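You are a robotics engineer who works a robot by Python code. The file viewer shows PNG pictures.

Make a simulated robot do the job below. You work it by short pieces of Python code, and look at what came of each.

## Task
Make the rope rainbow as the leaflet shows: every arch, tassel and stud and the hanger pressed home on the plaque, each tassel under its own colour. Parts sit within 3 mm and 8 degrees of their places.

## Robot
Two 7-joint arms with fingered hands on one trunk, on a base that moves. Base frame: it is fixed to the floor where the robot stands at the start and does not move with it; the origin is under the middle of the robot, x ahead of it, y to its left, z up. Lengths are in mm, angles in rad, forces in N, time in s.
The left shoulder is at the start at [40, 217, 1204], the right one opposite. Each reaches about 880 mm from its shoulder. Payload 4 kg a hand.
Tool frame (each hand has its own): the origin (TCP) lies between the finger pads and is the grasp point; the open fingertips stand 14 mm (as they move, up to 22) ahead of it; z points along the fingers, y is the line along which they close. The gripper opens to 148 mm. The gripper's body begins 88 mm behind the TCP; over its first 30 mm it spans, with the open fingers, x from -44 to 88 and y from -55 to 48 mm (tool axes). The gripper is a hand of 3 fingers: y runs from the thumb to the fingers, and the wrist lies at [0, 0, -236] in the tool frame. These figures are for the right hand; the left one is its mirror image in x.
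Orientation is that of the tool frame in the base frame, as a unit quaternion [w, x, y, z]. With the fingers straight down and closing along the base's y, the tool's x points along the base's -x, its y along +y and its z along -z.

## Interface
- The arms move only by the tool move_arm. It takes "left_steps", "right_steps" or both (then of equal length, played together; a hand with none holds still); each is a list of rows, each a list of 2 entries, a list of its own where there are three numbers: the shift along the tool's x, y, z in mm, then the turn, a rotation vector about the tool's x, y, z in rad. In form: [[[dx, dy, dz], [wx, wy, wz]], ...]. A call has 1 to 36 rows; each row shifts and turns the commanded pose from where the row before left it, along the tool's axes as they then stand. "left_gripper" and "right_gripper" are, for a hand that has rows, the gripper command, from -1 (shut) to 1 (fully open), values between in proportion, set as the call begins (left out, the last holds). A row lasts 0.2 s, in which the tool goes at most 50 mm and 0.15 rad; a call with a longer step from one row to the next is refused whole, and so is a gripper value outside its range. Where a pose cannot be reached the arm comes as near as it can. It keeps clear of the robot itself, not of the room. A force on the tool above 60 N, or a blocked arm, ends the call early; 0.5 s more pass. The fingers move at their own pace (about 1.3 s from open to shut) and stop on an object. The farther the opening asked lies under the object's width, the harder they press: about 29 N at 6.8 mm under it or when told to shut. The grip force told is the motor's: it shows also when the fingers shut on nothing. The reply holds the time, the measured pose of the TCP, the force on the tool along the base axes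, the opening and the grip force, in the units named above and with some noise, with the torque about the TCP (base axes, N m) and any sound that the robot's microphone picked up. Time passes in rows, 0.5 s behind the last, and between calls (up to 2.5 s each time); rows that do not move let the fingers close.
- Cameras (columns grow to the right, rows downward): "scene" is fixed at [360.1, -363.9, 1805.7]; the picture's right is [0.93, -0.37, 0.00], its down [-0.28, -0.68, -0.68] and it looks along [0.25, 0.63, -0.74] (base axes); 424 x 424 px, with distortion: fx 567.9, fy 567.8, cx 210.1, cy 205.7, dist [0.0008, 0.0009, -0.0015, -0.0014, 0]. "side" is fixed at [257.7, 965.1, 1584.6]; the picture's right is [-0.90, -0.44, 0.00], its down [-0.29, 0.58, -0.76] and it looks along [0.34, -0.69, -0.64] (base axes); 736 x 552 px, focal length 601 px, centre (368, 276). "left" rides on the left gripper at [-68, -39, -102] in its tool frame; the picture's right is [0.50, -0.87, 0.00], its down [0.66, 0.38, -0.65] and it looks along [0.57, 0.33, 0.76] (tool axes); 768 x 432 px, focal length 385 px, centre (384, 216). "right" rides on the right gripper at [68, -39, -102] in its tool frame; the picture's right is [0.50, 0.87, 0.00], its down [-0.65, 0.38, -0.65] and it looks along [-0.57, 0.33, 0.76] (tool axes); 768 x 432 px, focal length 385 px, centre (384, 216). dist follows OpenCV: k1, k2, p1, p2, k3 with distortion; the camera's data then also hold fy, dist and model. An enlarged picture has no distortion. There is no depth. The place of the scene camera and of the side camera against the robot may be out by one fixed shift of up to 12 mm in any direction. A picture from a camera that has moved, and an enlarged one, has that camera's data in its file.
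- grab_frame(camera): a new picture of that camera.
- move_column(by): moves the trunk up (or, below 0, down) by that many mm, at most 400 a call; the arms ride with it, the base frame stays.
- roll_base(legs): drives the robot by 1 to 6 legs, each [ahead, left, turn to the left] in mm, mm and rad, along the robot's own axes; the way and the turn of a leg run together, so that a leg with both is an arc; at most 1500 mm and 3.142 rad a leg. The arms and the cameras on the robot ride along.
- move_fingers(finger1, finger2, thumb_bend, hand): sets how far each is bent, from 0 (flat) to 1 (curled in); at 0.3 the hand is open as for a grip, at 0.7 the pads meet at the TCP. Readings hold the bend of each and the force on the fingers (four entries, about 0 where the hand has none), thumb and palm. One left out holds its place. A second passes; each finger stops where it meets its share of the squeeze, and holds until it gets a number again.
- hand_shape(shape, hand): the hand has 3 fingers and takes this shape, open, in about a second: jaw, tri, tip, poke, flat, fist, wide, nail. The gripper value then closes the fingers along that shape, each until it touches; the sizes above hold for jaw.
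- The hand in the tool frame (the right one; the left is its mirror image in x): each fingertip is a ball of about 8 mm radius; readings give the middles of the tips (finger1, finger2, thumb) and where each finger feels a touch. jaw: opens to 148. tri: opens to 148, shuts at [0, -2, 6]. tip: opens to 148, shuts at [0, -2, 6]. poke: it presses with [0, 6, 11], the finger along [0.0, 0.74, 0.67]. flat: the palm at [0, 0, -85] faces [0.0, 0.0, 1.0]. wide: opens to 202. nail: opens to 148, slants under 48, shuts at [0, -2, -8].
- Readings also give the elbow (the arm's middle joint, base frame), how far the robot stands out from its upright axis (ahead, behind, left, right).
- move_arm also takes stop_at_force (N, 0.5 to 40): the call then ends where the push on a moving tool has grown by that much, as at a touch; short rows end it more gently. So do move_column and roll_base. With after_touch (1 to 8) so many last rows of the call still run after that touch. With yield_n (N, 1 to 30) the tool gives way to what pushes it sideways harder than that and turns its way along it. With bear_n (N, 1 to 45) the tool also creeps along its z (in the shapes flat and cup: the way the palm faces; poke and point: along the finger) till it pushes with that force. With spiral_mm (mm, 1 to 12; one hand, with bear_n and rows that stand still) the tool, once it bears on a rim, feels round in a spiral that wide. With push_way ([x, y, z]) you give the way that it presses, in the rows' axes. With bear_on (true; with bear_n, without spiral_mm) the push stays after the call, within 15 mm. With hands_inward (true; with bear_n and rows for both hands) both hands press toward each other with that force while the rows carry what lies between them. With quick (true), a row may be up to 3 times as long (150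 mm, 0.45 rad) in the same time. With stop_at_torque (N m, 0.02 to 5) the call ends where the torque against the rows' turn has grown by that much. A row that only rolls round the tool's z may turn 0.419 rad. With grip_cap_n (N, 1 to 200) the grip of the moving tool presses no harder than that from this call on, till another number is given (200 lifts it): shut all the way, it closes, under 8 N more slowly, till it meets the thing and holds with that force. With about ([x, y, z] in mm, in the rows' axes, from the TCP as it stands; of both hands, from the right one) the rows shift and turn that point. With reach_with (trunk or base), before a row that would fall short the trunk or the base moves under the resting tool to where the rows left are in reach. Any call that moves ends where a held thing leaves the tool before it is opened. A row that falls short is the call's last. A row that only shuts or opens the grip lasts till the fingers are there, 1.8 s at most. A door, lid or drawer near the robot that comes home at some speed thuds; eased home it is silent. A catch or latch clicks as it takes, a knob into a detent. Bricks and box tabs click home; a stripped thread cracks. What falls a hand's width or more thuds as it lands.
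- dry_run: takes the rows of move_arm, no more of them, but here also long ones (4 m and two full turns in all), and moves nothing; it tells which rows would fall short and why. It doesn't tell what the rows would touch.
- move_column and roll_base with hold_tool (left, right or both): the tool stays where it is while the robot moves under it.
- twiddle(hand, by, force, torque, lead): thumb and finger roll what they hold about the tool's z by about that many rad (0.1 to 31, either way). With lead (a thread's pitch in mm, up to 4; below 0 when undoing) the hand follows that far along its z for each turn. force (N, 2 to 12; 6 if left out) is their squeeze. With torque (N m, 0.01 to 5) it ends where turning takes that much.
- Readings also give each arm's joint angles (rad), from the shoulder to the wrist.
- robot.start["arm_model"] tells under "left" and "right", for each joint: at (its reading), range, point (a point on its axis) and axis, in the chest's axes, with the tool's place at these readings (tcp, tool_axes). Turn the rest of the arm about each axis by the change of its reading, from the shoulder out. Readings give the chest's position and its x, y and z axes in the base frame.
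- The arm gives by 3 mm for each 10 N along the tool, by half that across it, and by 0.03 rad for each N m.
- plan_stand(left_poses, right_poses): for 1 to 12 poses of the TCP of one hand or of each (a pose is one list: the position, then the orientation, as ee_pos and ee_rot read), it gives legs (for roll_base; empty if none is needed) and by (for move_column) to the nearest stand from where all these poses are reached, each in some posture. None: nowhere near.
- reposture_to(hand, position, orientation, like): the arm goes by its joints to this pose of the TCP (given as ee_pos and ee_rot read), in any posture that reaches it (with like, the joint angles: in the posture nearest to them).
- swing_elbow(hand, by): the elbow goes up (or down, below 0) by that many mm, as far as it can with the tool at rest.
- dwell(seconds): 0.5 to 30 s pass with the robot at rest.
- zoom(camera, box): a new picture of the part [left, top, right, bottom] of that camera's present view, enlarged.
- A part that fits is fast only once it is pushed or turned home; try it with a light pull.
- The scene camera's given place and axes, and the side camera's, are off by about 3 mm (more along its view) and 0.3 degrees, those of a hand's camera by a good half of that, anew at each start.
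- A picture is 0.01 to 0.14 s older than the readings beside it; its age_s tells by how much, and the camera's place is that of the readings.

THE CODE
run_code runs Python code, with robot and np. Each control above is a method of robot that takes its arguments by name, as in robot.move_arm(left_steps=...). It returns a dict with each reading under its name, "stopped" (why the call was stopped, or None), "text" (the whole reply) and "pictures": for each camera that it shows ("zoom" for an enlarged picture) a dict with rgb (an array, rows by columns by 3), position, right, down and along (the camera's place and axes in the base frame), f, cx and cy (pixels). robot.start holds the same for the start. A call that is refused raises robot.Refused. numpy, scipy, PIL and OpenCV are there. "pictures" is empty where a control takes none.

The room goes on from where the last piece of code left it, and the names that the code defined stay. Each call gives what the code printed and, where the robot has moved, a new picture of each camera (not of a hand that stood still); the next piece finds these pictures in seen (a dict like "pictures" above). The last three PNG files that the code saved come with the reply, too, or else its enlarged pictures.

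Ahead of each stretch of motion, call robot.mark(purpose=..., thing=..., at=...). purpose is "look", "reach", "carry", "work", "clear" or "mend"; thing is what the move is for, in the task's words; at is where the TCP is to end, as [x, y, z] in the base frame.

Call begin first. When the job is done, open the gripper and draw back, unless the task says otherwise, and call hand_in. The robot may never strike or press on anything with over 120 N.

Request:
begin()

```text
The code runs in /workdir/runs/start0.
clock: 0.0
left_ee_pos: [285.8, 426.8, 1116.6]
left_ee_rot: [0.0, 0.0, 1.0, 0.0]
left_contact_force: [0.5, -0.1, 0.5]
left_moment: [-0.02, 0.02, -0.02]
left_finger_gap: 147.8
left_grip_force: 0.0
left_shape: jaw
left_bend: [0.3, 0.3, 0.3]
left_finger forces: [0.0, 0.1, 0.0, 0.1, 0.0, 0.1]
left_fingertips: [[-71.7, 41.1, 6.0], [71.1, 41.2, 6.0], [-0.9, -81.5, 6.0]]
left_joint angles: [0.258, 1.962, -0.01, 2.203, -1.714, 1.881, -1.597]
left_elbow: [29.8, 555.5, 1346.5]
right_ee_pos: [419.3, -312.2, 1134.8]
right_ee_rot: [-0.001, 0.0, 1.0, 0.0]
right_contact_force: [0.1, 0.0, -0.9]
right_moment: [0.01, -0.02, -0.03]
right_finger_gap: 147.9
right_grip_force: 0.0
right_shape: jaw
right_bend: [0.3, 0.3, 0.3]
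right_finger forces: [0.0, 0.0, 0.0, 0.0, 0.1, 0.1]
right_fingertips: [[70.6, 41.2, 6.1], [-71.2, 40.2, 6.3], [0.4, -81.7, 5.8]]
right_joint angles: [1.902, 1.021, -1.45, 1.925, -2.169, 2.402, 1.625]
right_elbow: [242.5, -513.3, 1277.2]
trunk travel left (down, up): [-375.0, 131.0]
robot x, y, heading: [1.8, 0.0, -0.002]
stands out: [502.0, 276.0, 634.0, 582.0]
chest position: [3.6, -0.3, 1202.8]
chest axes: [[1.0, 0.0, -0.0029], [0.0, 1.0, -0.0004], [0.0029, 0.0004, 1.0]]
at 0 s; pictures: scene, right, left, side
```

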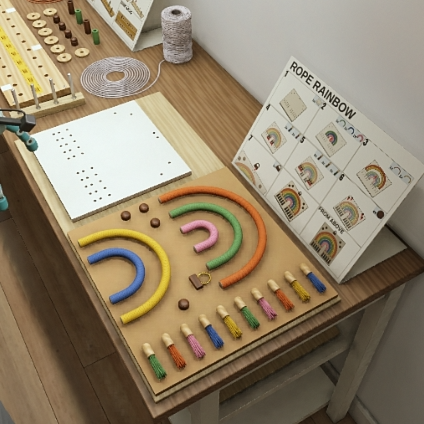

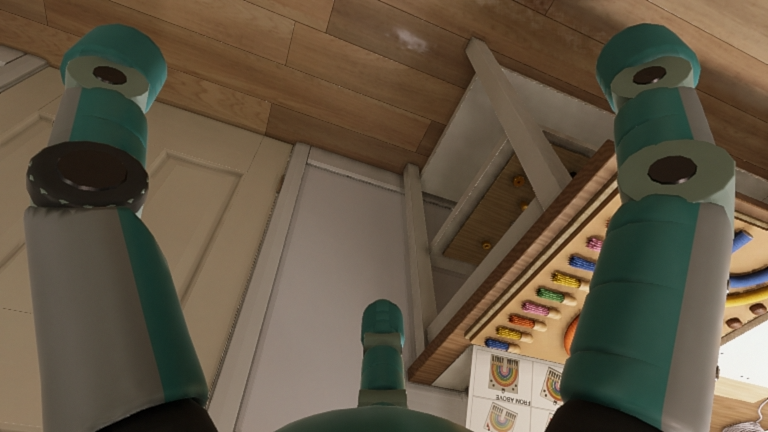

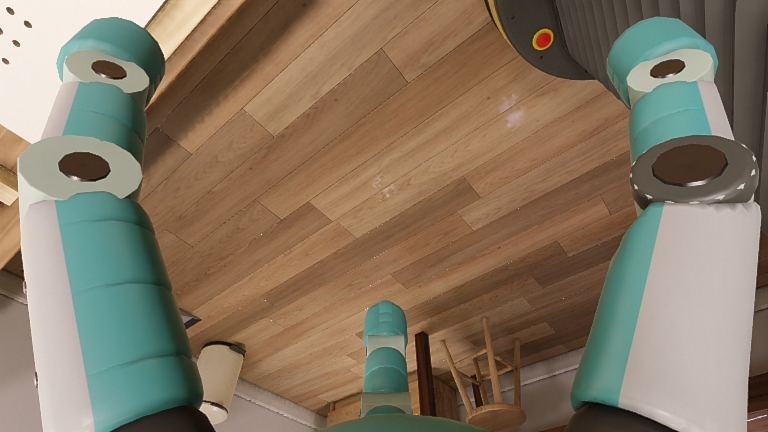

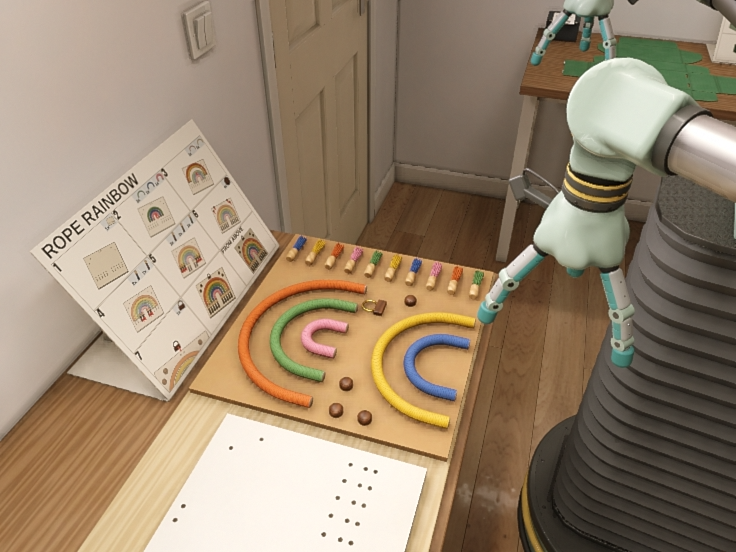

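```python
import numpy as np, cv2
from PIL import Image
print(robot.start.keys())
print(robot.start['text'] if 'text' in robot.start else '')
def save(p,name):
    Image.fromarray(p['rgb']).save(name)
r=robot.zoom(camera='scene',box=[225,45,424,290]); z1=r['pictures']['zoom']; save(z1,'a.png'); print({k:v for k,v in z1.items() if k!='rgb'}, z1['rgb'].shape)
r=robot.zoom(camera='side',box=[20,110,290,410]); z2=r['pictures']['zoom']; save(z2,'b.png'); print(z2['rgb'].shape)
```

```text
dict_keys(['stopped', 'text', 'clock', 'left_ee_pos', 'left_ee_rot', 'left_contact_force', 'left_moment', 'left_finger_gap', 'left_grip_force', 'left_shape', 'left_bend', 'left_finger forces', 'left_fingertips', 'left_joint angles', 'left_elbow', 'right_ee_pos', 'right_ee_rot', 'right_contact_force', 'right_moment', 'right_finger_gap', 'right_grip_force', 'right_shape', 'right_bend', 'right_finger forces', 'right_fingertips', 'right_joint angles', 'right_elbow', 'trunk travel left (down, up)', 'robot x, y, heading', 'stands out', 'chest position', 'chest axes', 'pictures', 'arm_model'])
clock: 0.0
left_ee_pos: [285.8, 426.8, 1116.6]
left_ee_rot: [0.0, 0.0, 1.0, 0.0]
left_contact_force: [0.5, -0.1, 0.5]
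left_moment: [-0.02, 0.02, -0.02]
left_finger_gap: 147.8
left_grip_force: 0.0
left_shape: jaw
left_bend: [0.3, 0.3, 0.3]
left_finger forces: [0.0, 0.1, 0.0, 0.1, 0.0, 0.1]
left_fingertips: [[-71.7, 41.1, 6.0], [71.1, 41.2, 6.0], [-0.9, -81.5, 6.0]]
left_joint angles: [0.258, 1.962, -0.01, 2.203, -1.714, 1.881, -1.597]
left_elbow: [29.8, 555.5, 1346.5]
right_ee_pos: [419.3, -312.2, 1134.8]
right_ee_rot: [-0.001, 0.0, 1.0, 0.0]
right_contact_force: [0.1, 0.0, -0.9]
right_moment: [0.01, -0.02, -0.03]
right_finger_gap: 147.9
right_grip_force: 0.0
right_shape: jaw
right_bend: [0.3, 0.3, 0.3]
right_finger forces: [0.0, 0.0, 0.0, 0.0, 0.1, 0.1]
right_fingertips: [[70.6, 41.2, 6.1], [-71.2, 40.2, 6.3], [0.4, -81.7, 5.8]]
right_joint angles: [1.902, 1.021, -1.45, 1.925, -2.169, 2.402, 1.625]
right_elbow: [242.5, -513.3, 1277.2]
trunk travel left (down, up): [-375.0, 131.0]
robot x, y, heading: [1.8, 0.0, -0.002]
stands out: [502.0, 276.0, 634.0, 582.0]
chest position: [3.6, -0.3, 1202.8]
chest axes: [[1.0, 0.0, -0.0029], [0.0, 1.0, -0.0004], [0.0029, 0.0004, 1.0]]
{'position': array([ 360.1, -363.9, 1805.7]), 'right': array([ 0.9273, -0.3742,  0.    ]), 'down': array([-0.2753, -0.6823, -0.6772]), 'along': array([ 0.2534,  0.628 , -0.7358]), 'f': 982.0, 'cx': 41.9, 'cy': 277.6, 'age_s': 0.036} (424, 424, 3)
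(552, 736, 3)
at 0 s; pictures: a.png, b.png
```

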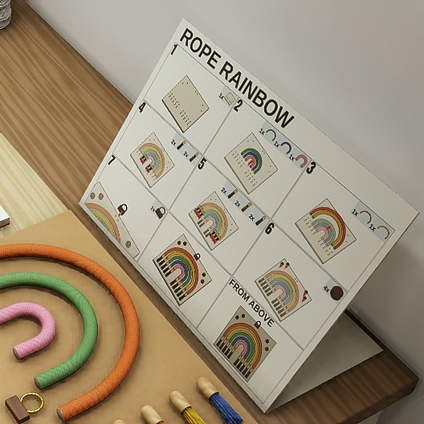

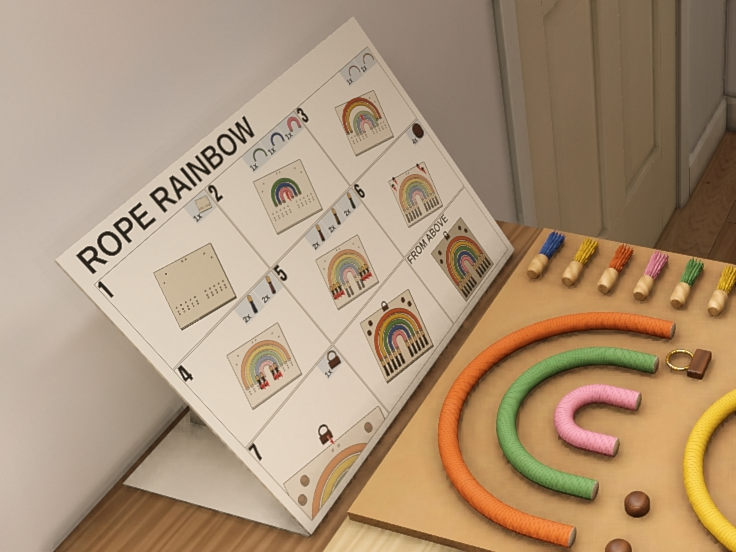

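```python
def Z(cam,box,name=None):
    p=robot.zoom(camera=cam,box=list(box))['pictures']['zoom']
    if name: save(p,name)
    return p
a=Z('side',[70,160,193,252],'a.png')
b=Z('side',[110,240,233,332],'b.png')
c=Z('side',[160,200,283,292],'c.png')
```

```text
at 0 s; pictures: a.png, b.png, c.png
```

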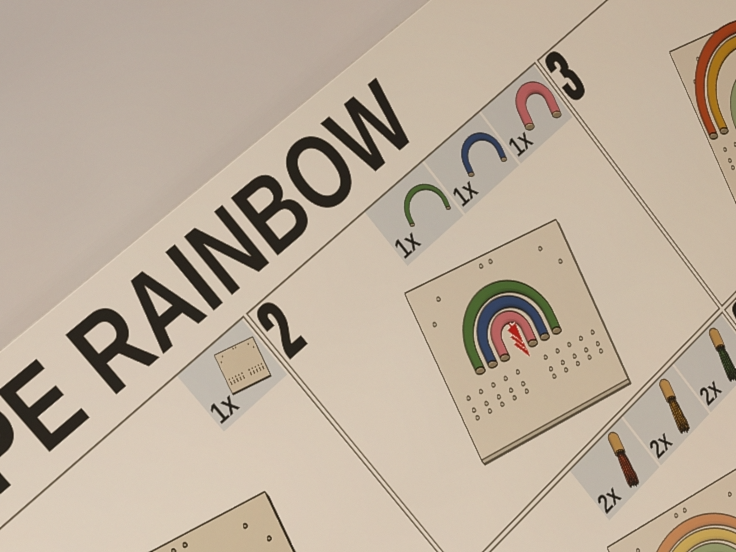

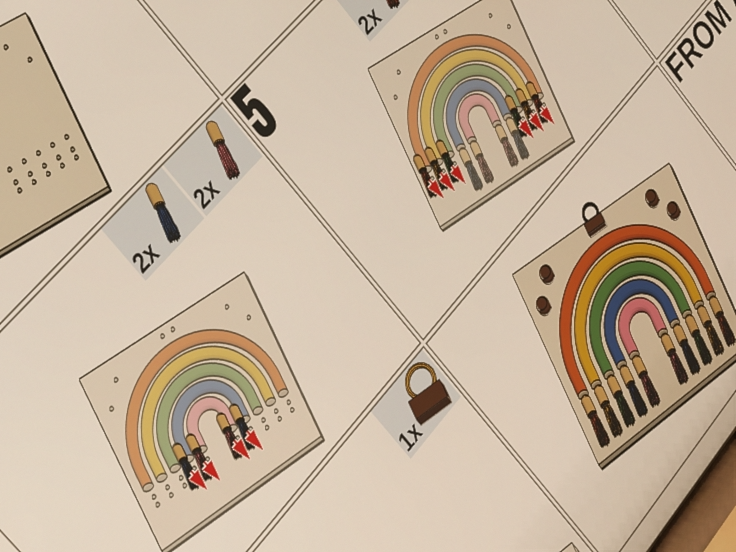

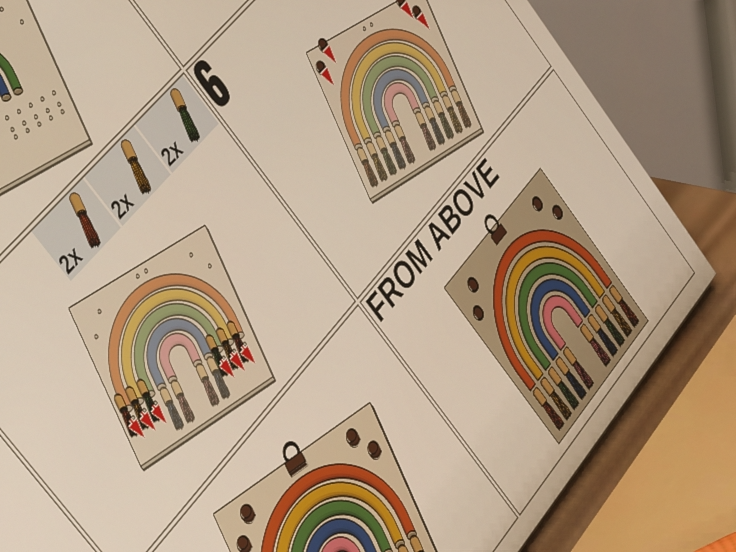

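```python
a=Z('side',[130,320,253,412],'a.png')
b=Z('side',[140,125,263,217],'b.png')
c=Z('scene',[295,205,365,275],'c.png')
```

```text
at 0 s; pictures: a.png, b.png, c.png
```

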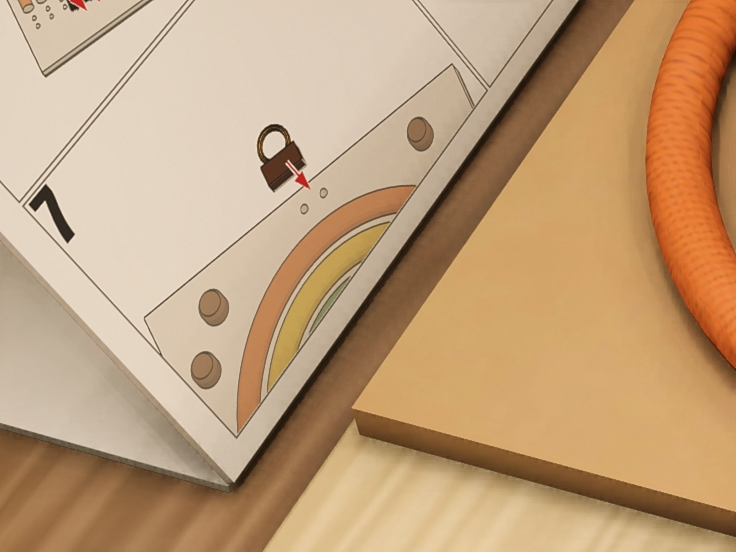

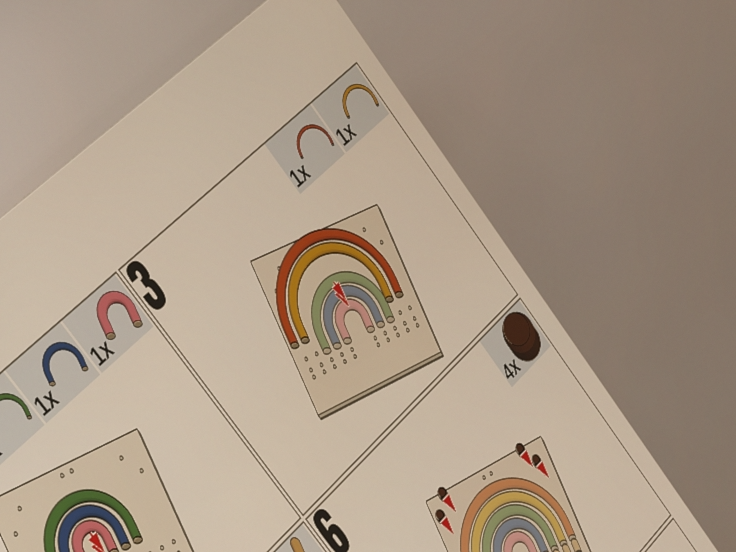

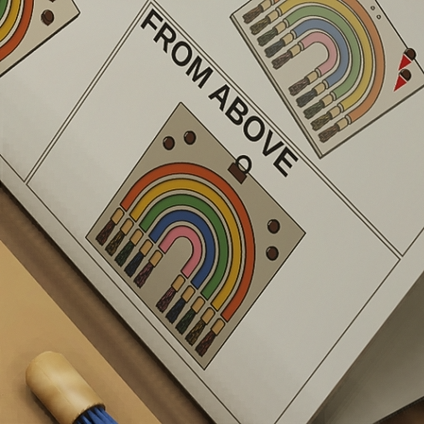

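```python
a=Z('scene',[20,85,200,235],'a.png')
b=Z('side',[180,220,500,460],'b.png')
c=Z('scene',[70,160,340,410],'c.png')
```

```text
at 0 s; pictures: a.png, b.png, c.png
```

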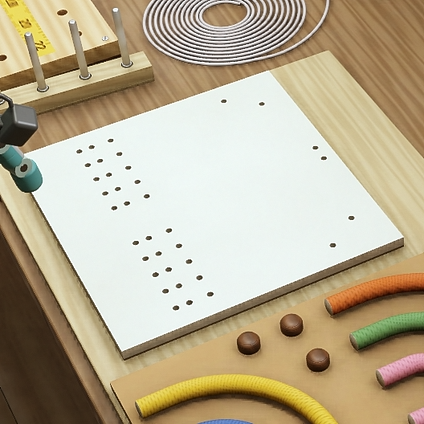

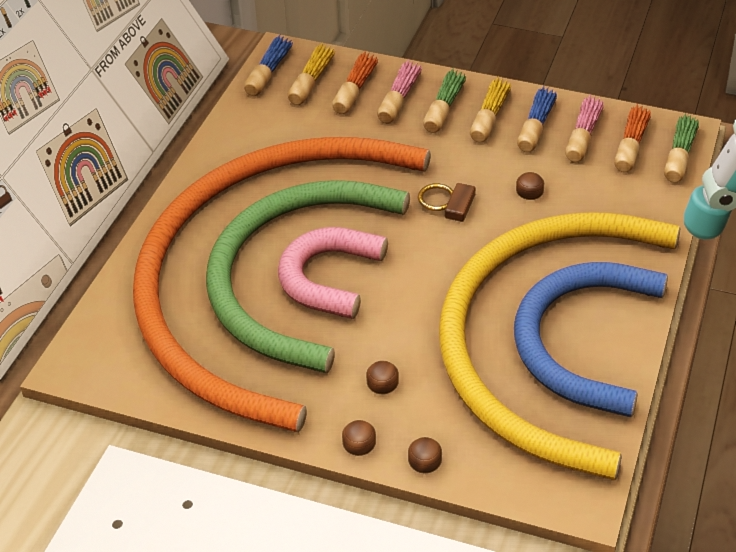

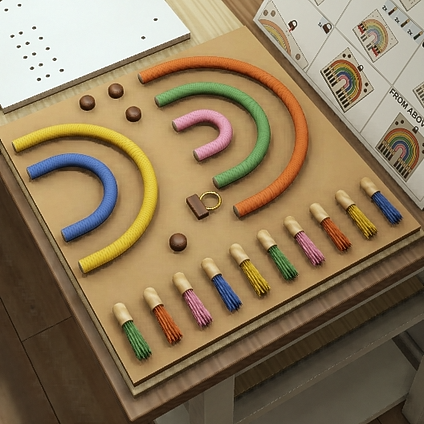

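```python
import os,pickle
def proj(c,P):
    P=np.asarray(P,float); d=P-c['position']
    z=d@c['along']
    return np.stack([c['cx']+c['f']*(d@c['right'])/z, c['cy']+c.get('fy',c['f'])*(d@c['down'])/z],-1)
def ray(c,uv):
    u,v=uv
    d=c['along']+c['right']*(u-c['cx'])/c['f']+c['down']*(v-c['cy'])/c.get('fy',c['f'])
    return d/np.linalg.norm(d)
def onz(c,uv,z):
    d=ray(c,uv); return c['position']+d*(z-c['position'][2])/d[2]
def tri(obs):
    A=np.zeros((3,3));b=np.zeros(3)
    for c,uv in obs:
        d=ray(c,uv);M=np.eye(3)-np.outer(d,d);A+=M;b+=M@c['position']
    P=np.linalg.solve(A,b)
    res=[np.linalg.norm(np.cross(ray(c,uv),P-c['position'])) for c,uv in obs]
    return P,res
def mosaic(cam,box,S=6):
    # returns a virtual pinhole camera image at S x
    W,H=(424,424) if cam=='scene' else ((736,552) if cam=='side' else (768,432))
    tw,th=W/S,H/S
    x0,y0,x1,y1=box
    tiles=[]
    xs=np.linspace(x0,x1-tw,max(1,int(np.ceil((x1-x0-tw)/(tw*0.85)))+1)); ys=np.linspace(y0,y1-th,max(1,int(np.ceil((y1-y0-th)/(th*0.85)))+1))
    for y in ys:
        for x in xs:
            tiles.append(Z(cam,[int(round(x)),int(round(y)),int(round(x))+int(np.ceil(tw)),int(round(y))+int(np.ceil(th))]))
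    f=tiles[0]['f']
    # bounds
    lo=np.array([1e9,1e9]);hi=-lo
    for t in tiles:
        s=f/t['f']; h,w=t['rgb'].shape[:2]
        lo=np.minimum(lo,[(0-t['cx'])*s,(0-t['cy'])*s]);hi=np.maximum(hi,[(w-t['cx'])*s,(h-t['cy'])*s])
    Wd,Hd=(hi-lo).astype(int)
    out=np.zeros((Hd,Wd,3),np.float32);wt=np.zeros((Hd,Wd),np.float32)
    for t in tiles:
        s=f/t['f']; h,w=t['rgb'].shape[:2]
        M=np.array([[s,0,-t['cx']*s-lo[0]],[0,s,-t['cy']*s-lo[1]]])
        ww=np.minimum.outer(np.minimum(np.arange(h),np.arange(h)[::-1]),np.minimum(np.arange(w),np.arange(w)[::-1])).astype(np.float32)
        ww=np.clip(ww-2,0,20)+1e-4
        wi=cv2.warpAffine(ww,M,(Wd,Hd)); im=cv2.warpAffine(t['rgb'].astype(np.float32),M,(Wd,Hd),flags=cv2.INTER_CUBIC)
        out+=im*wi[...,None];wt+=wi
    out=np.clip(out/np.maximum(wt,1e-6)[...,None],0,255).astype(np.uint8)
    c={k:tiles[0][k] for k in ['position','right','down','along']}
    c.update(f=f,cx=-lo[0],cy=-lo[1],rgb=out)
    return c,tiles
MS,ts=mosaic('scene',[15,85,345,410])
MD,td=mosaic('side',[130,225,500,552])
for t in ts[:3]+td[:3]: print({k:v for k,v in t.items() if k!='rgb'})
print(MS['rgb'].shape,MD['rgb'].shape)
save(MS,'ms0.png');save(MD,'md0.png')
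```

```text
{'position': array([ 360.1, -363.9, 1805.7]), 'right': array([ 0.9273, -0.3742,  0.    ]), 'down': array([-0.2753, -0.6823, -0.6772]), 'along': array([ 0.2534,  0.628 , -0.7358]), 'f': 3393.1, 'cx': 1163.7, 'cy': 719.9, 'age_s': 0.036}
{'position': array([ 360.1, -363.9, 1805.7]), 'right': array([ 0.9273, -0.3742,  0.    ]), 'down': array([-0.2753, -0.6823, -0.6772]), 'along': array([ 0.2534,  0.628 , -0.7358]), 'f': 3393.1, 'cx': 853.9, 'cy': 720.1, 'age_s': 0.036}
{'position': array([ 360.1, -363.9, 1805.7]), 'right': array([ 0.9273, -0.3742,  0.    ]), 'down': array([-0.2753, -0.6823, -0.6772]), 'along': array([ 0.2534,  0.628 , -0.7358]), 'f': 3393.1, 'cx': 543.6, 'cy': 720.4, 'age_s': 0.036}
{'position': array([ 257.7,  965.1, 1584.6]), 'right': array([-0.8969, -0.4422,  0.    ]), 'down': array([-0.2851,  0.5782, -0.7645]), 'along': array([ 0.338 , -0.6857, -0.6446]), 'f': 3597.5, 'cx': 1424.1, 'cy': 305.9, 'age_s': 0.031}
{'position': array([ 257.7,  965.1, 1584.6]), 'right': array([-0.8969, -0.4422,  0.    ]), 'down': array([-0.2851,  0.5782, -0.7645]), 'along': array([ 0.338 , -0.6857, -0.6446]), 'f': 3597.5, 'cx': 933.5, 'cy': 305.9, 'age_s': 0.031}
{'position': array([ 257.7,  965.1, 1584.6]), 'right': array([-0.8969, -0.4422,  0.    ]), 'down': array([-0.2851,  0.5782, -0.7645]), 'along': array([ 0.338 , -0.6857, -0.6446]), 'f': 3597.5, 'cx': 436.8, 'cy': 305.9, 'age_s': 0.031}
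(1944, 1973, 3) (1957, 2214, 3)
at 0 s; pictures: ms0.png
```

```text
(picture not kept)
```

View /workdir/runs/start0/md0.png

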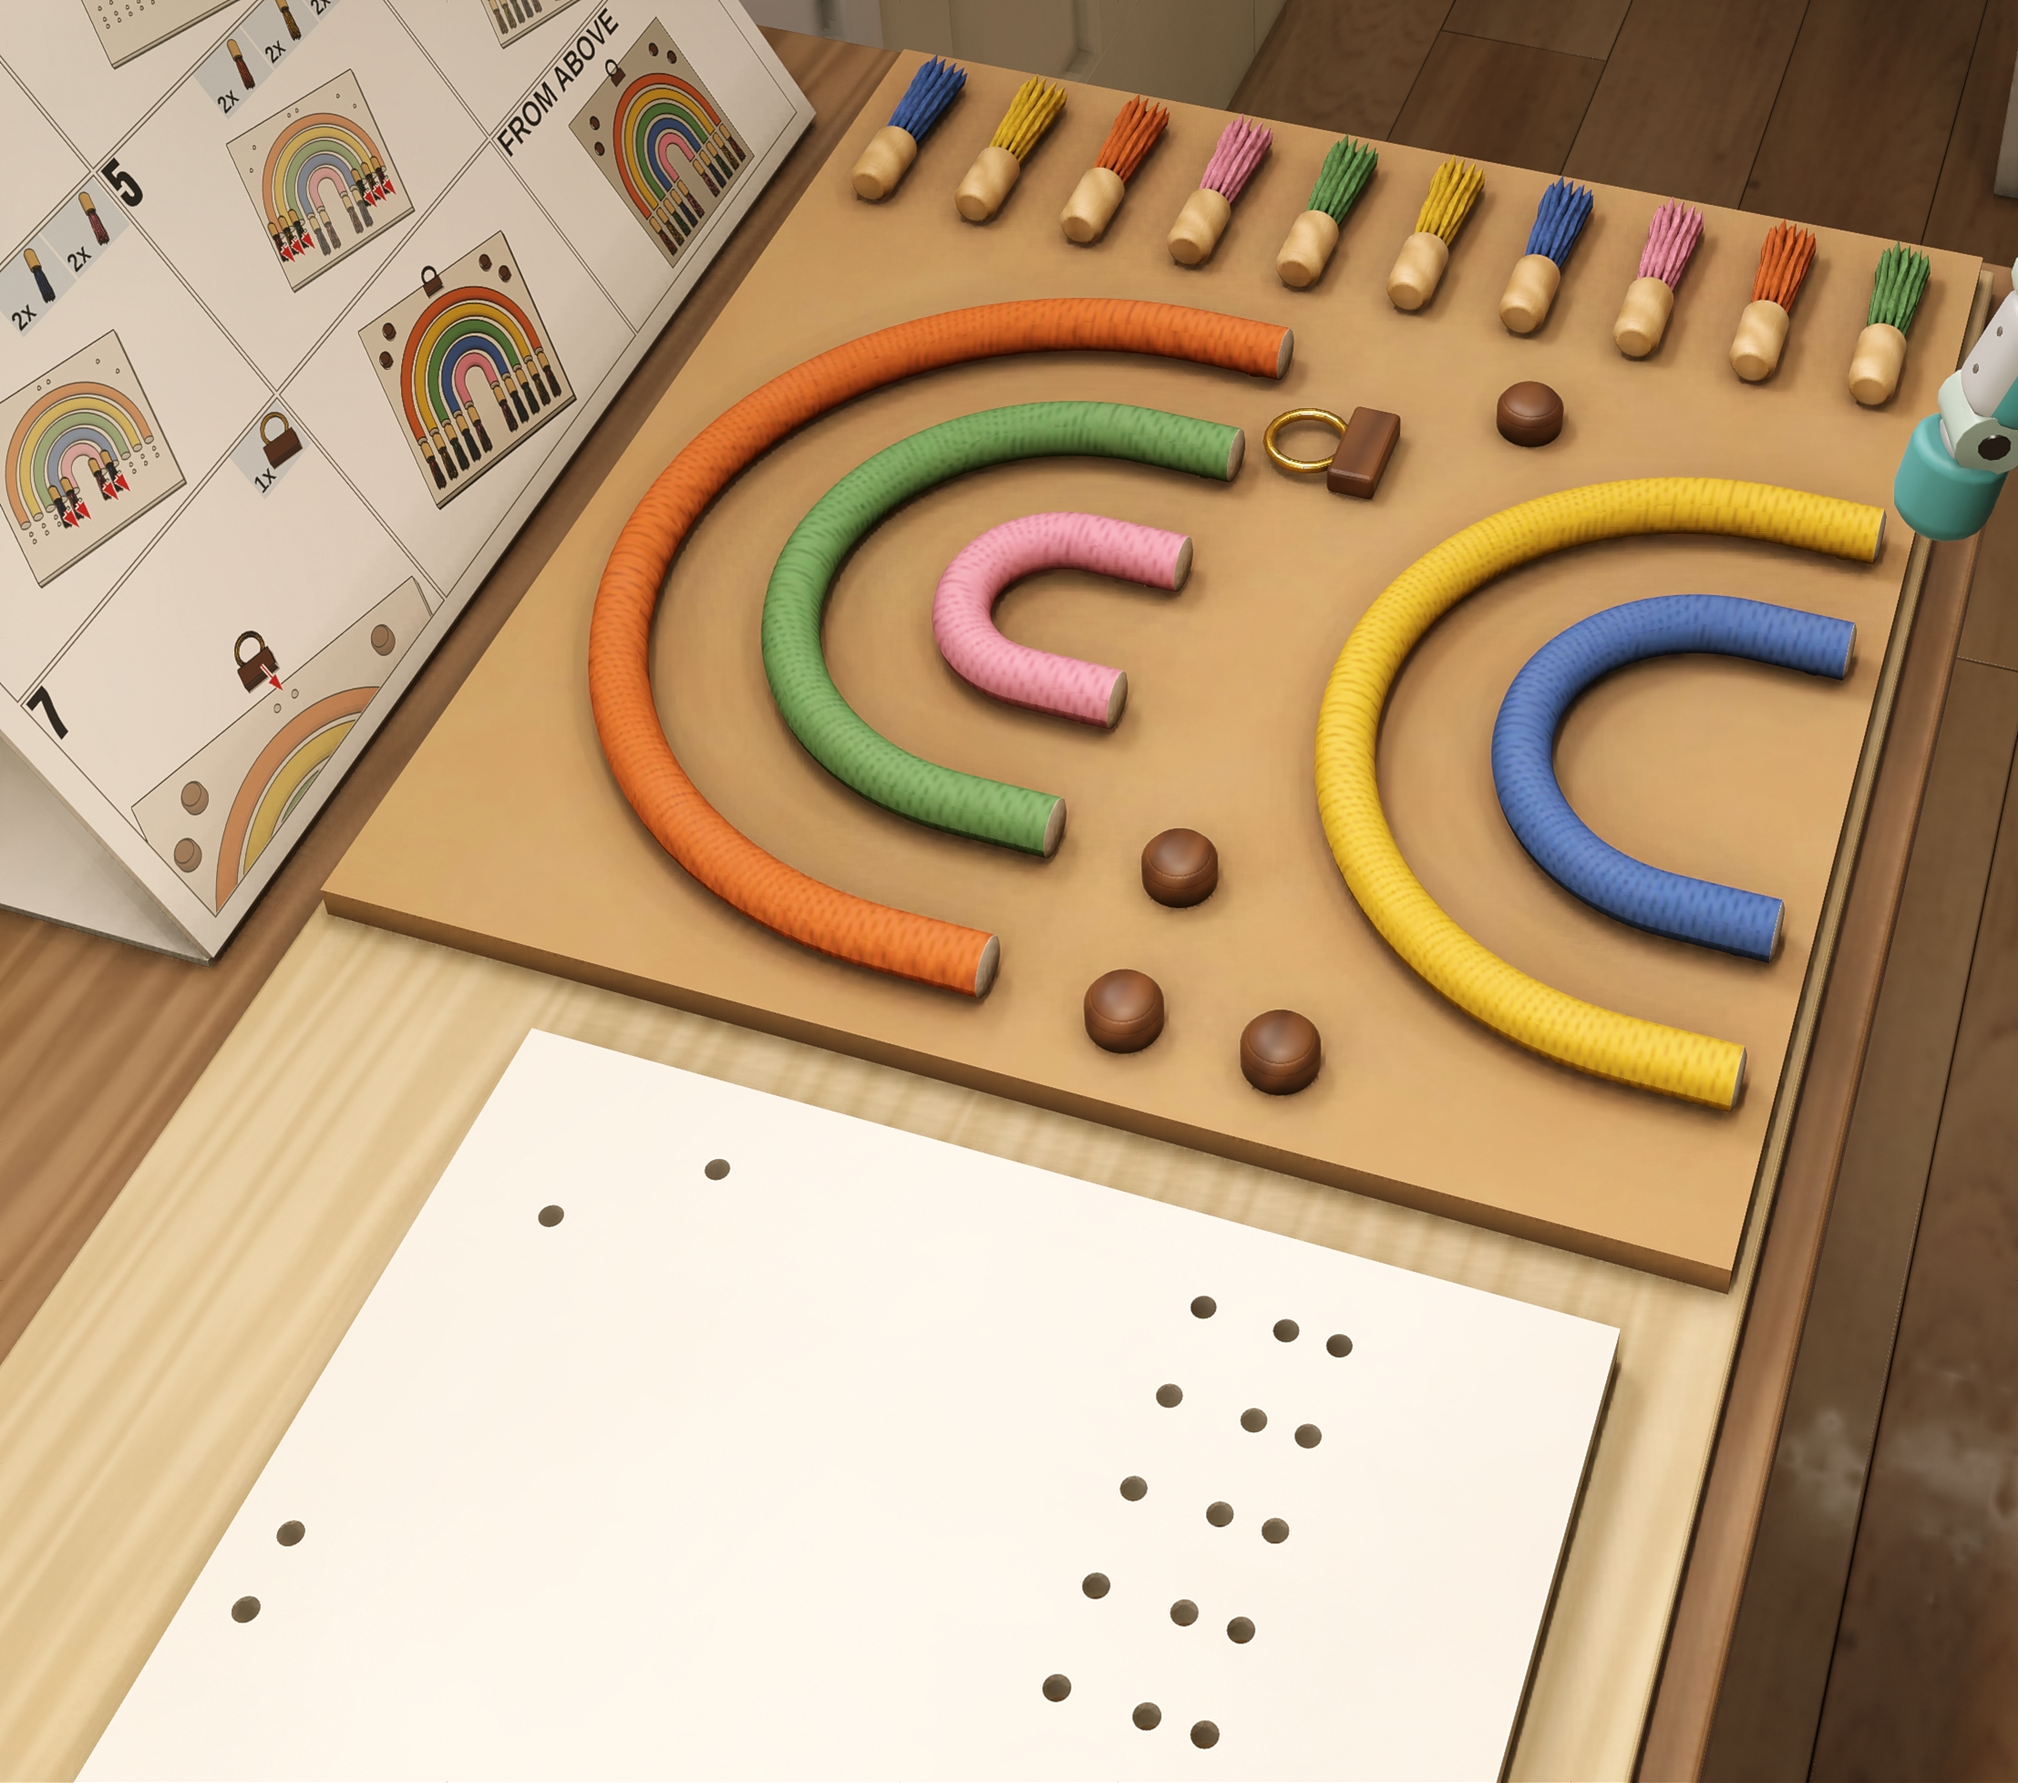

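```python
from scipy import ndimage as ndi
from scipy.optimize import least_squares
from scipy.spatial.transform import Rotation as Rot
np.set_printoptions(precision=2,suppress=True,linewidth=150)
def blob(img,uv,r=22):
    g=img.astype(float).mean(2)
    u,v=int(round(uv[0])),int(round(uv[1]))
    w=g[v-r:v+r+1,u-r:u+r+1]
    bg=np.median(np.r_[w[0],w[-1],w[:,0],w[:,-1]])
    m=w<bg-0.3*(bg-w.min())
    l,n=ndi.label(m); k=l[r,r] if l[r,r] else np.argmax(np.bincount(l.ravel())[1:])+1
    m=ndi.binary_fill_holes(l==k)
    yy,xx=np.nonzero(m)
    return np.array([xx.mean()+u-r,yy.mean()+v-r]),m.sum()
sS=MS['rgb'].shape[1]/1932; sD=MD['rgb'].shape[1]/2044
hs={ # scene (display coordinates)
'aL4':(305,262),'aL3':(326,295),'aL2':(349,329),'aL1':(371,364),'aL0':(394,400),
'tL4':(257,278),'tL3':(279,312),'tL2':(300,346),'tL1':(322,381),'tL0':(345,417),
'uL4':(227,289),'uL3':(248,323),'uL2':(269,357),'uL1':(291,393),'uL0':(314,429),
'aR0':(449,485),'aR1':(474,523),'aR2':(499,562),'aR3':(525,602),'aR4':(551,643),
'tR0':(399,504),'tR1':(423,542),'tR2':(448,581),'tR3':(474,622),'tR4':(500,663),
'uR0':(367,516),'uR1':(391,555),'uR2':(416,594),'uR3':(441,635),'uR4':(467,677),
'sL0':(585,164),'sL1':(680,171),'hL':(812,279),'hR':(833,305),'sR1':(902,454),'sR0':(856,521)}
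hd={'aR4':(1218,1324),'aR3':(1184,1414),'aR2':(1148,1508),'aR1':(1110,1607),'aR0':(1070,1710),
'tR4':(1302,1348),'tR3':(1269,1439),'tR2':(1235,1534),'tR1':(1199,1634),'tR0':(1161,1739),
'uR4':(1356,1363),'uR3':(1324,1455),'uR2':(1291,1551),'uR1':(1256,1652),'uR0':(1220,1758),
'sR0':(726,1185),'sR1':(558,1232),'hR':(294,1553),'hL':(248,1630)}
HS={k:blob(MS['rgb'],np.array(v)*sS,15)[0] for k,v in hs.items()}
HD={k:blob(MD['rgb'],np.array(v)*sD,24)[0] for k,v in hd.items()}
for k in HD:
    print(k,*tri([(MS,HS[k]),(MD,HD[k])]))
cs={'c0':(305,862),'c1':(1237,477),'c2':(1890,1226),'c3':(821,1810)}
cd={'c0':(1754,1288),'c1':(326,903),'c2':(916,50),'c3':(2008,261)}
for k in cs: print(k,*tri([(MS,np.array(cs[k])*sS),(MD,np.array(cd[k])*sD)]))
print('plq',tri([(MS,np.array((336,785))*sS),(MD,np.array((1641,1347))*sD)]),tri([(MS,np.array((1032,503))*sS),(MD,np.array((539,1042))*sD)]))
```

```text
aR4 [483.08 562.05 859.35] [np.float64(0.22516131751194202), np.float64(0.22516131751199092)]
aR3 [479.16 587.62 859.69] [np.float64(0.2242899550401031), np.float64(0.2242899550401709)]
aR2 [475.26 613.12 859.96] [np.float64(0.253972829232001), np.float64(0.2539728292321593)]
aR1 [471.38 638.62 860.26] [np.float64(0.2717244217968842), np.float64(0.2717244217967924)]
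aR0 [467.46 664.13 860.6 ] [np.float64(0.2772346535701473), np.float64(0.2772346535701065)]
tR4 [461.48 558.81 859.34] [np.float64(0.10673148304875663), np.float64(0.10673148304865626)]
tR3 [457.58 584.35 859.65] [np.float64(0.12872662421999995), np.float64(0.1287266242198569)]
tR2 [453.69 609.89 859.95] [np.float64(0.146710779284847), np.float64(0.1467107792849174)]
tR1 [449.76 635.38 860.27] [np.float64(0.13650546774384953), np.float64(0.13650546774400835)]
tR0 [445.9  660.87 860.53] [np.float64(0.17052706012671565), np.float64(0.1705270601266732)]
uR4 [447.73 556.72 859.33] [np.float64(0.048662053262782605), np.float64(0.048662053262872616)]
uR3 [443.85 582.3  859.61] [np.float64(0.046524486000067374), np.float64(0.046524486000196444)]
uR2 [439.99 607.82 859.96] [np.float64(0.11574461847884952), np.float64(0.11574461847875289)]
uR1 [436.09 633.3  860.2 ] [np.float64(0.10535423550852331), np.float64(0.10535423550837827)]
uR0 [432.19 658.79 860.54] [np.float64(0.11547974766016743), np.float64(0.11547974766017968)]
sR0 [615.56 581.91 859.39] [np.float64(0.833482982553739), np.float64(0.8334829825536851)]
sR1 [645.95 612.62 859.68] [np.float64(1.0136764657143016), np.float64(1.0136764657142592)]
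hR [648.74 711.34 860.85] [np.float64(1.2526860524875367), np.float64(1.2526860524874097)]
hL [645.71 730.9  861.06] [np.float64(1.2851076359194358), np.float64(1.2851076359189473)]
c0 [368.77 490.99 854.77] [np.float64(0.21680751743474835), np.float64(0.2168075174345912)]
c1 [771.1  551.5  854.81] [np.float64(1.7081415316343245), np.float64(1.7081415316344104)]
c2 [834.98 130.91 852.07] [np.float64(0.18928240045203085), np.float64(0.18928240045197042)]
c3 [432.31  70.09 852.23] [np.float64(0.13383332793505623), np.float64(0.13383332793500832)]
plq (array([387.6 , 521.12, 858.23]), [np.float64(0.4785006154471023), np.float64(0.47850061544698447)]) (array([686.3 , 565.97, 858.25]), [np.float64(0.9598235377767365), np.float64(0.9598235377765059)])
at 0 s; pictures: none, as the robot has not moved
```

```python
def q2R(q): return Rot.from_quat([q[1],q[2],q[3],q[0]]).as_matrix()
def R2q(R):
    q=Rot.from_matrix(R).as_quat(); return [q[3],q[0],q[1],q[2]]
st=robot.start
def tips(st,h):
    return np.array(st[h+'_ee_pos'])+np.array(st[h+'_fingertips'])@q2R(st[h+'_ee_rot']).T
def draw(c,pts,name,rad=None,col=(255,0,0)):
    im=np.ascontiguousarray(c['rgb'].copy())
    for P in pts:
        uv=proj(c,P); cv2.circle(im,(int(uv[0]*16),int(uv[1]*16)),32,col,-1,cv2.LINE_AA,4)
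        if rad:
            rr=rad*c['f']/((P-c['position'])@c['along']); cv2.circle(im,(int(uv[0]*16),int(uv[1]*16)),int(rr*16),col,1,cv2.LINE_AA,4)
    Image.fromarray(im).save(name)
FL=Z('side',[460,200,660,380]); draw(FL,tips(st,'left'),'a.png',8)
FR=Z('side',[510,0,640,90]); draw(FR,tips(st,'right'),'b.png',8)
FS=Z('scene',[0,100,110,230]); draw(FS,tips(st,'left'),'c.png',8)
print(st['arm_model'])
```

```text
{'left': {'at': [0.25848, 1.9614, -0.01134, 2.20278, -1.71479, 1.88112, -1.59785], 'range': [[-1.15192, 2.96706], [-0.40143, 2.56563], [-2.56563, 2.56563], [0.03491, 2.51327], [-2.86234, 2.86234], [-2.86234, 2.86234], [-3.00197, 3.00197]], 'point': [[36.5, 145.9, 1.0], [36.5, 216.1, 1.0], [25.7, 317.4, 41.4], [29.7, 553.9, 142.9], [119.1, 528.1, 154.7], [277.7, 425.6, 151.5], [278.0, 425.6, 96.5]], 'axis': [[0.0, -1.0, -0.0004], [0.966, -0.0001, 0.2584], [0.0984, -0.9246, -0.3681], [0.228, 0.381, -0.896], [-0.8397, 0.5428, 0.0172], [-0.0259, 0.8656, 0.5001], [-0.0049, -0.0001, 1.0]], 'slides': [False, False, False, False, False, False, False], 'tcp': [278.9, 425.6, -84.2], 'tool_axes': [[-1.0, -0.0001, -0.0049], [-0.0001, 1.0, 0.0001], [0.0049, 0.0001, -1.0]]}, 'right': {'at': [1.90258, 1.02032, -1.45124, 1.9258, -2.16944, 2.40227, 1.62438], 'range': [[-1.15192, 2.96706], [-0.40143, 2.56563], [-2.56563, 2.56563], [0.03491, 2.51327], [-2.86234, 2.86234], [-2.86234, 2.86234], [-3.00197, 3.00197]], 'point': [[36.5, -146.9, 0.9], [36.5, -217.0, 0.8], [90.6, -310.4, 19.6], [239.8, -512.7, 75.2], [309.7, -461.7, 111.4], [411.9, -313.8, 169.4], [412.2, -313.8, 114.4]], 'axis': [[0.0, -1.0, -0.0004], [0.3286, 0.0004, -0.9445], [0.4941, -0.8523, 0.1715], [-0.4223, -0.0628, 0.9043], [0.5408, 0.7831, 0.3069], [-0.0438, 0.8649, -0.5], [0.0049, 0.0005, -1.0]], 'slides': [False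, False, False, False, False, False, False], 'tcp': [413.0, -313.7, -66.3], 'tool_axes': [[-1.0, 0.0001, -0.0049], [0.0001, 1.0, 0.0005], [0.0049, 0.0005, -1.0]]}}
at 0 s; pictures: a.png, b.png, c.png
```

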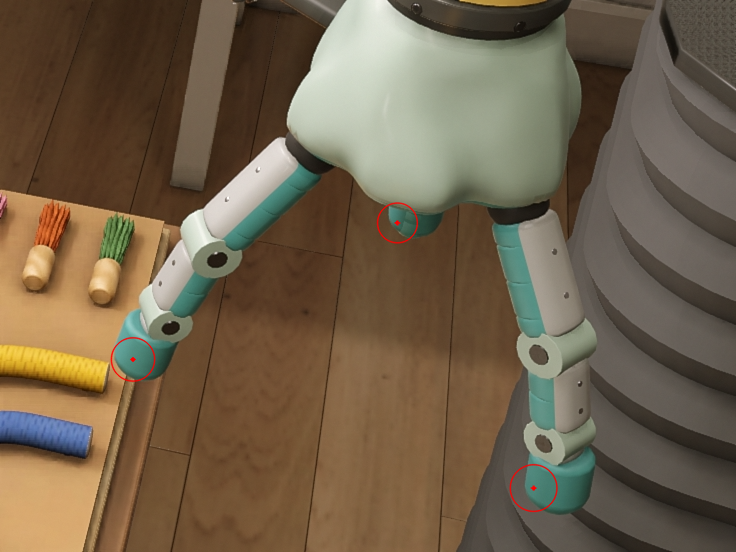

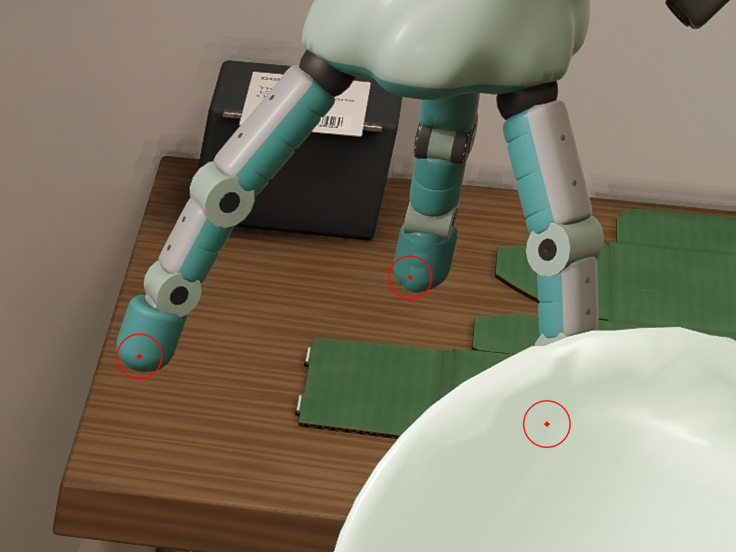

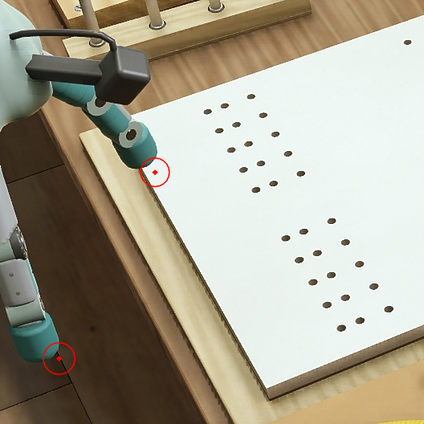

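```python
L0=Z('left',[0,0,256,144],'a.png')
R0=Z('right',[440,160,760,400],'b.png')
R1=Z('right',[640,180,768,432],'c.png')
for c in (L0,R0,R1): print({k:v for k,v in c.items() if k!='rgb'},c['rgb'].shape)
```

```text
{'position': array([ 351.8,  387.8, 1219.4]), 'right': array([-0.5 , -0.87,  0.  ]), 'down': array([-0.66,  0.38,  0.65]), 'along': array([-0.57,  0.33, -0.76]), 'f': 1156.0, 'cx': 1152.0, 'cy': 648.0, 'age_s': 0.027} (432, 768, 3)
{'position': array([ 352.2, -352.8, 1235.7]), 'right': array([-0.5 ,  0.87, -0.  ]), 'down': array([0.66, 0.38, 0.65]), 'along': array([ 0.56,  0.33, -0.76]), 'f': 693.6, 'cx': 76.8, 'cy': 100.8, 'age_s': 0.033} (432, 768, 3)
{'position': array([ 352.2, -352.8, 1235.7]), 'right': array([-0.5 ,  0.87, -0.  ]), 'down': array([0.66, 0.38, 0.65]), 'along': array([ 0.56,  0.33, -0.76]), 'f': 660.6, 'cx': 109.7, 'cy': 61.7, 'age_s': 0.033} (432, 768, 3)
at 0 s; pictures: a.png, b.png, c.png
```

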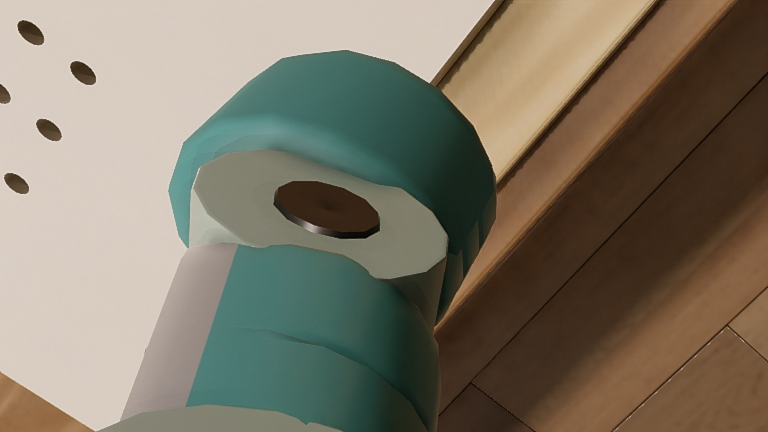

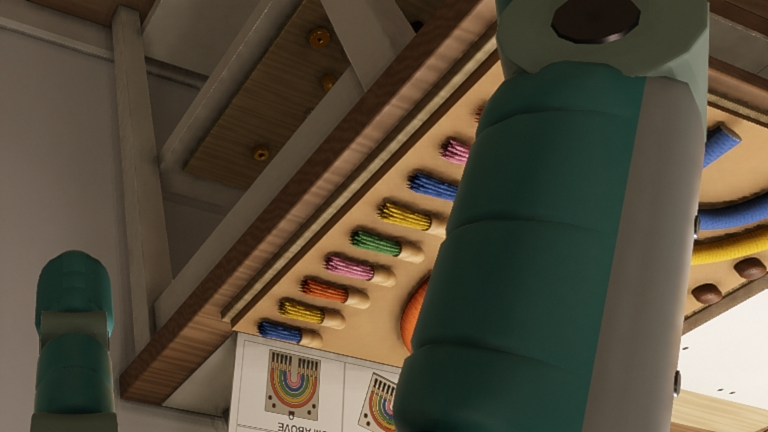

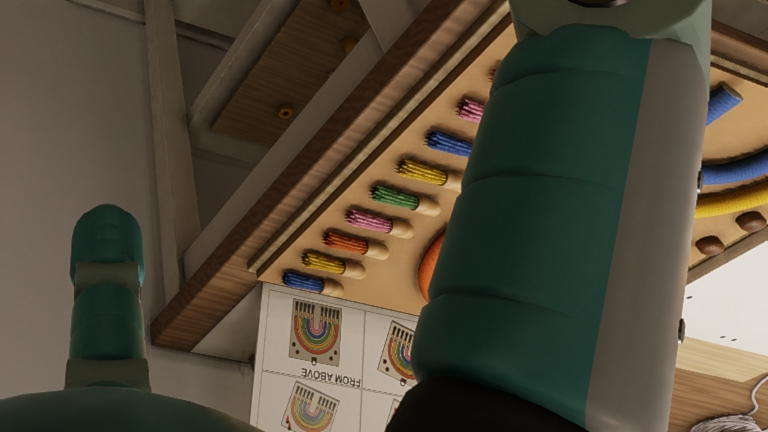

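```python
# layout in plaque frame: U forward, V left; origin: midpoint of arch-hole row
def layout(p):
    a0,pit,dt,du,s0u,s0v,s1u,s1v,hu,hv=p
    L={}
    for i in range(5):
        for s,sg in (('L',1),('R',-1)):
            v=sg*(a0+i*pit)
            L[f'a{s}{i}']=(0,v);L[f't{s}{i}']=(-dt,v);L[f'u{s}{i}']=(-dt-du,v)
    for s,sg in (('L',1),('R',-1)):
        L[f's{s}0']=(s0u,sg*s0v);L[f's{s}1']=(s1u,sg*s1v);L['h'+s]=(hu,sg*hv)
    return L
def Rz(a): return np.array([[np.cos(a),-np.sin(a),0],[np.sin(a),np.cos(a),0],[0,0,1.]])
def corr(c,d):
    # d: 3 shift (camera axes), 3 rot (camera axes)
    B=np.stack([c['right'],c['down'],c['along']],1)
    U,_,Vt=np.linalg.svd(B);B=U@Vt
    B2=B@Rot.from_rotvec(d[3:6]).as_matrix()
    o=dict(c);o.update(position=c['position']+B@d[:3],right=B2[:,0],down=B2[:,1],along=B2[:,2]);return o
Lc=Z('left',[0,0,128,72]); save(Lc,'a.png')
Rc=Z('right',[440,310,568,382]); save(Rc,'b.png')
Rd=Z('right',[660,345,788-20,432]); save(Rd,'c.png')
print(L0['right'].tolist())
P0={k:onz(MS,v,860) for k,v in HS.items()}
for k in ['aL4','tL4','uL4','aL3','tL3','uL3','aL2','tL2','uL2','uL1']: print(k,proj(Lc,P0[k]))
```

```text
[-0.499, -0.8666, 0.0013]
aL4 [-418.    481.25]
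tL4 [-252.64  586.3 ]
uL4 [-151.41  649.58]
aL3 [-366.33  375.44]
tL3 [-196.29  486.26]
uL3 [-94.17 553.19]
aL2 [-309.5   263.81]
tL2 [-137.54  381.28]
uL2 [-33.24 452.18]
uL1 [ 31.74 344.81]
at 0 s; pictures: a.png, b.png, c.png
```

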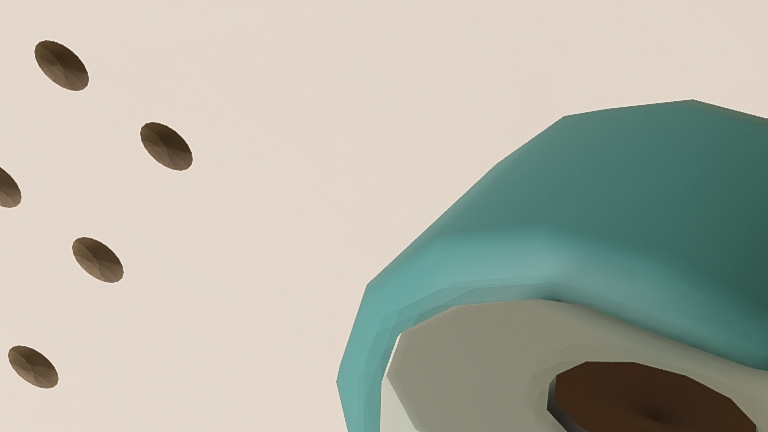

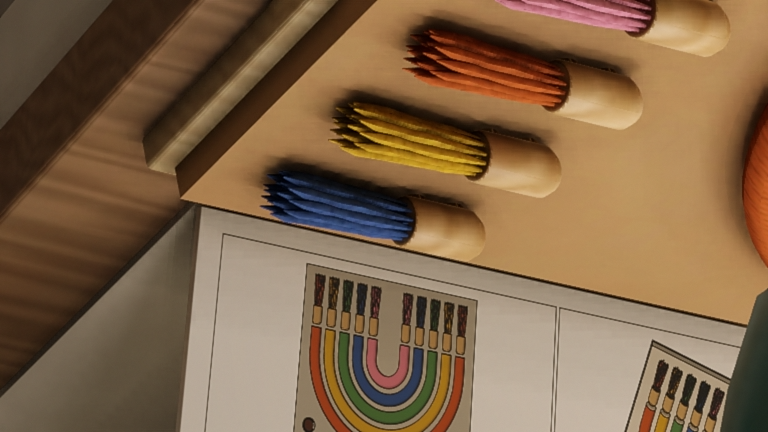

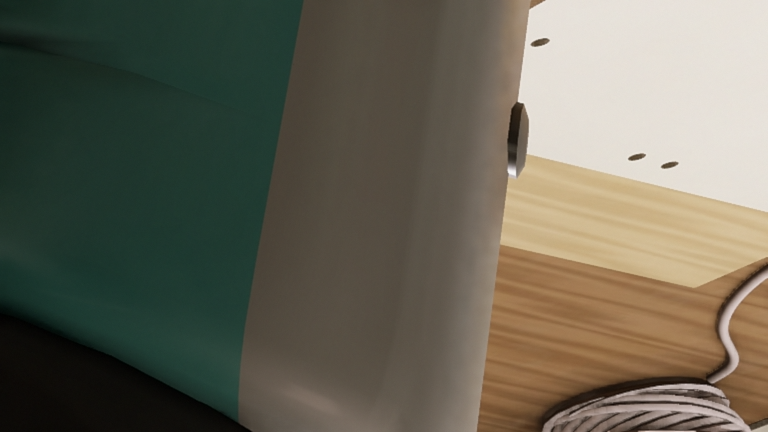

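```python
HLc={k:blob(Lc['rgb'],v,32 if v[0]>33 else 32)[0] for k,v in {'uL2':(33,367),'uL1':(97,259),'uL0':(166,146),'tL0':(61,65)}.items()}
HRd={'sR0':blob(Rd['rgb'],(540,42),11)[0],'hR':blob(Rd['rgb'],(637,157),13)[0],'hL':blob(Rd['rgb'],(669,165),13)[0]}
for k in ['sR0','sR1','hR','hL']: print(k,proj(Rd,P0[k]))
```

```text
sR0 [616.36  92.18]
sR1 [582.58 145.7 ]
hR [711.69 207.89]
hL [744.98 216.11]
at 0 s; pictures: none, as the robot has not moved
```

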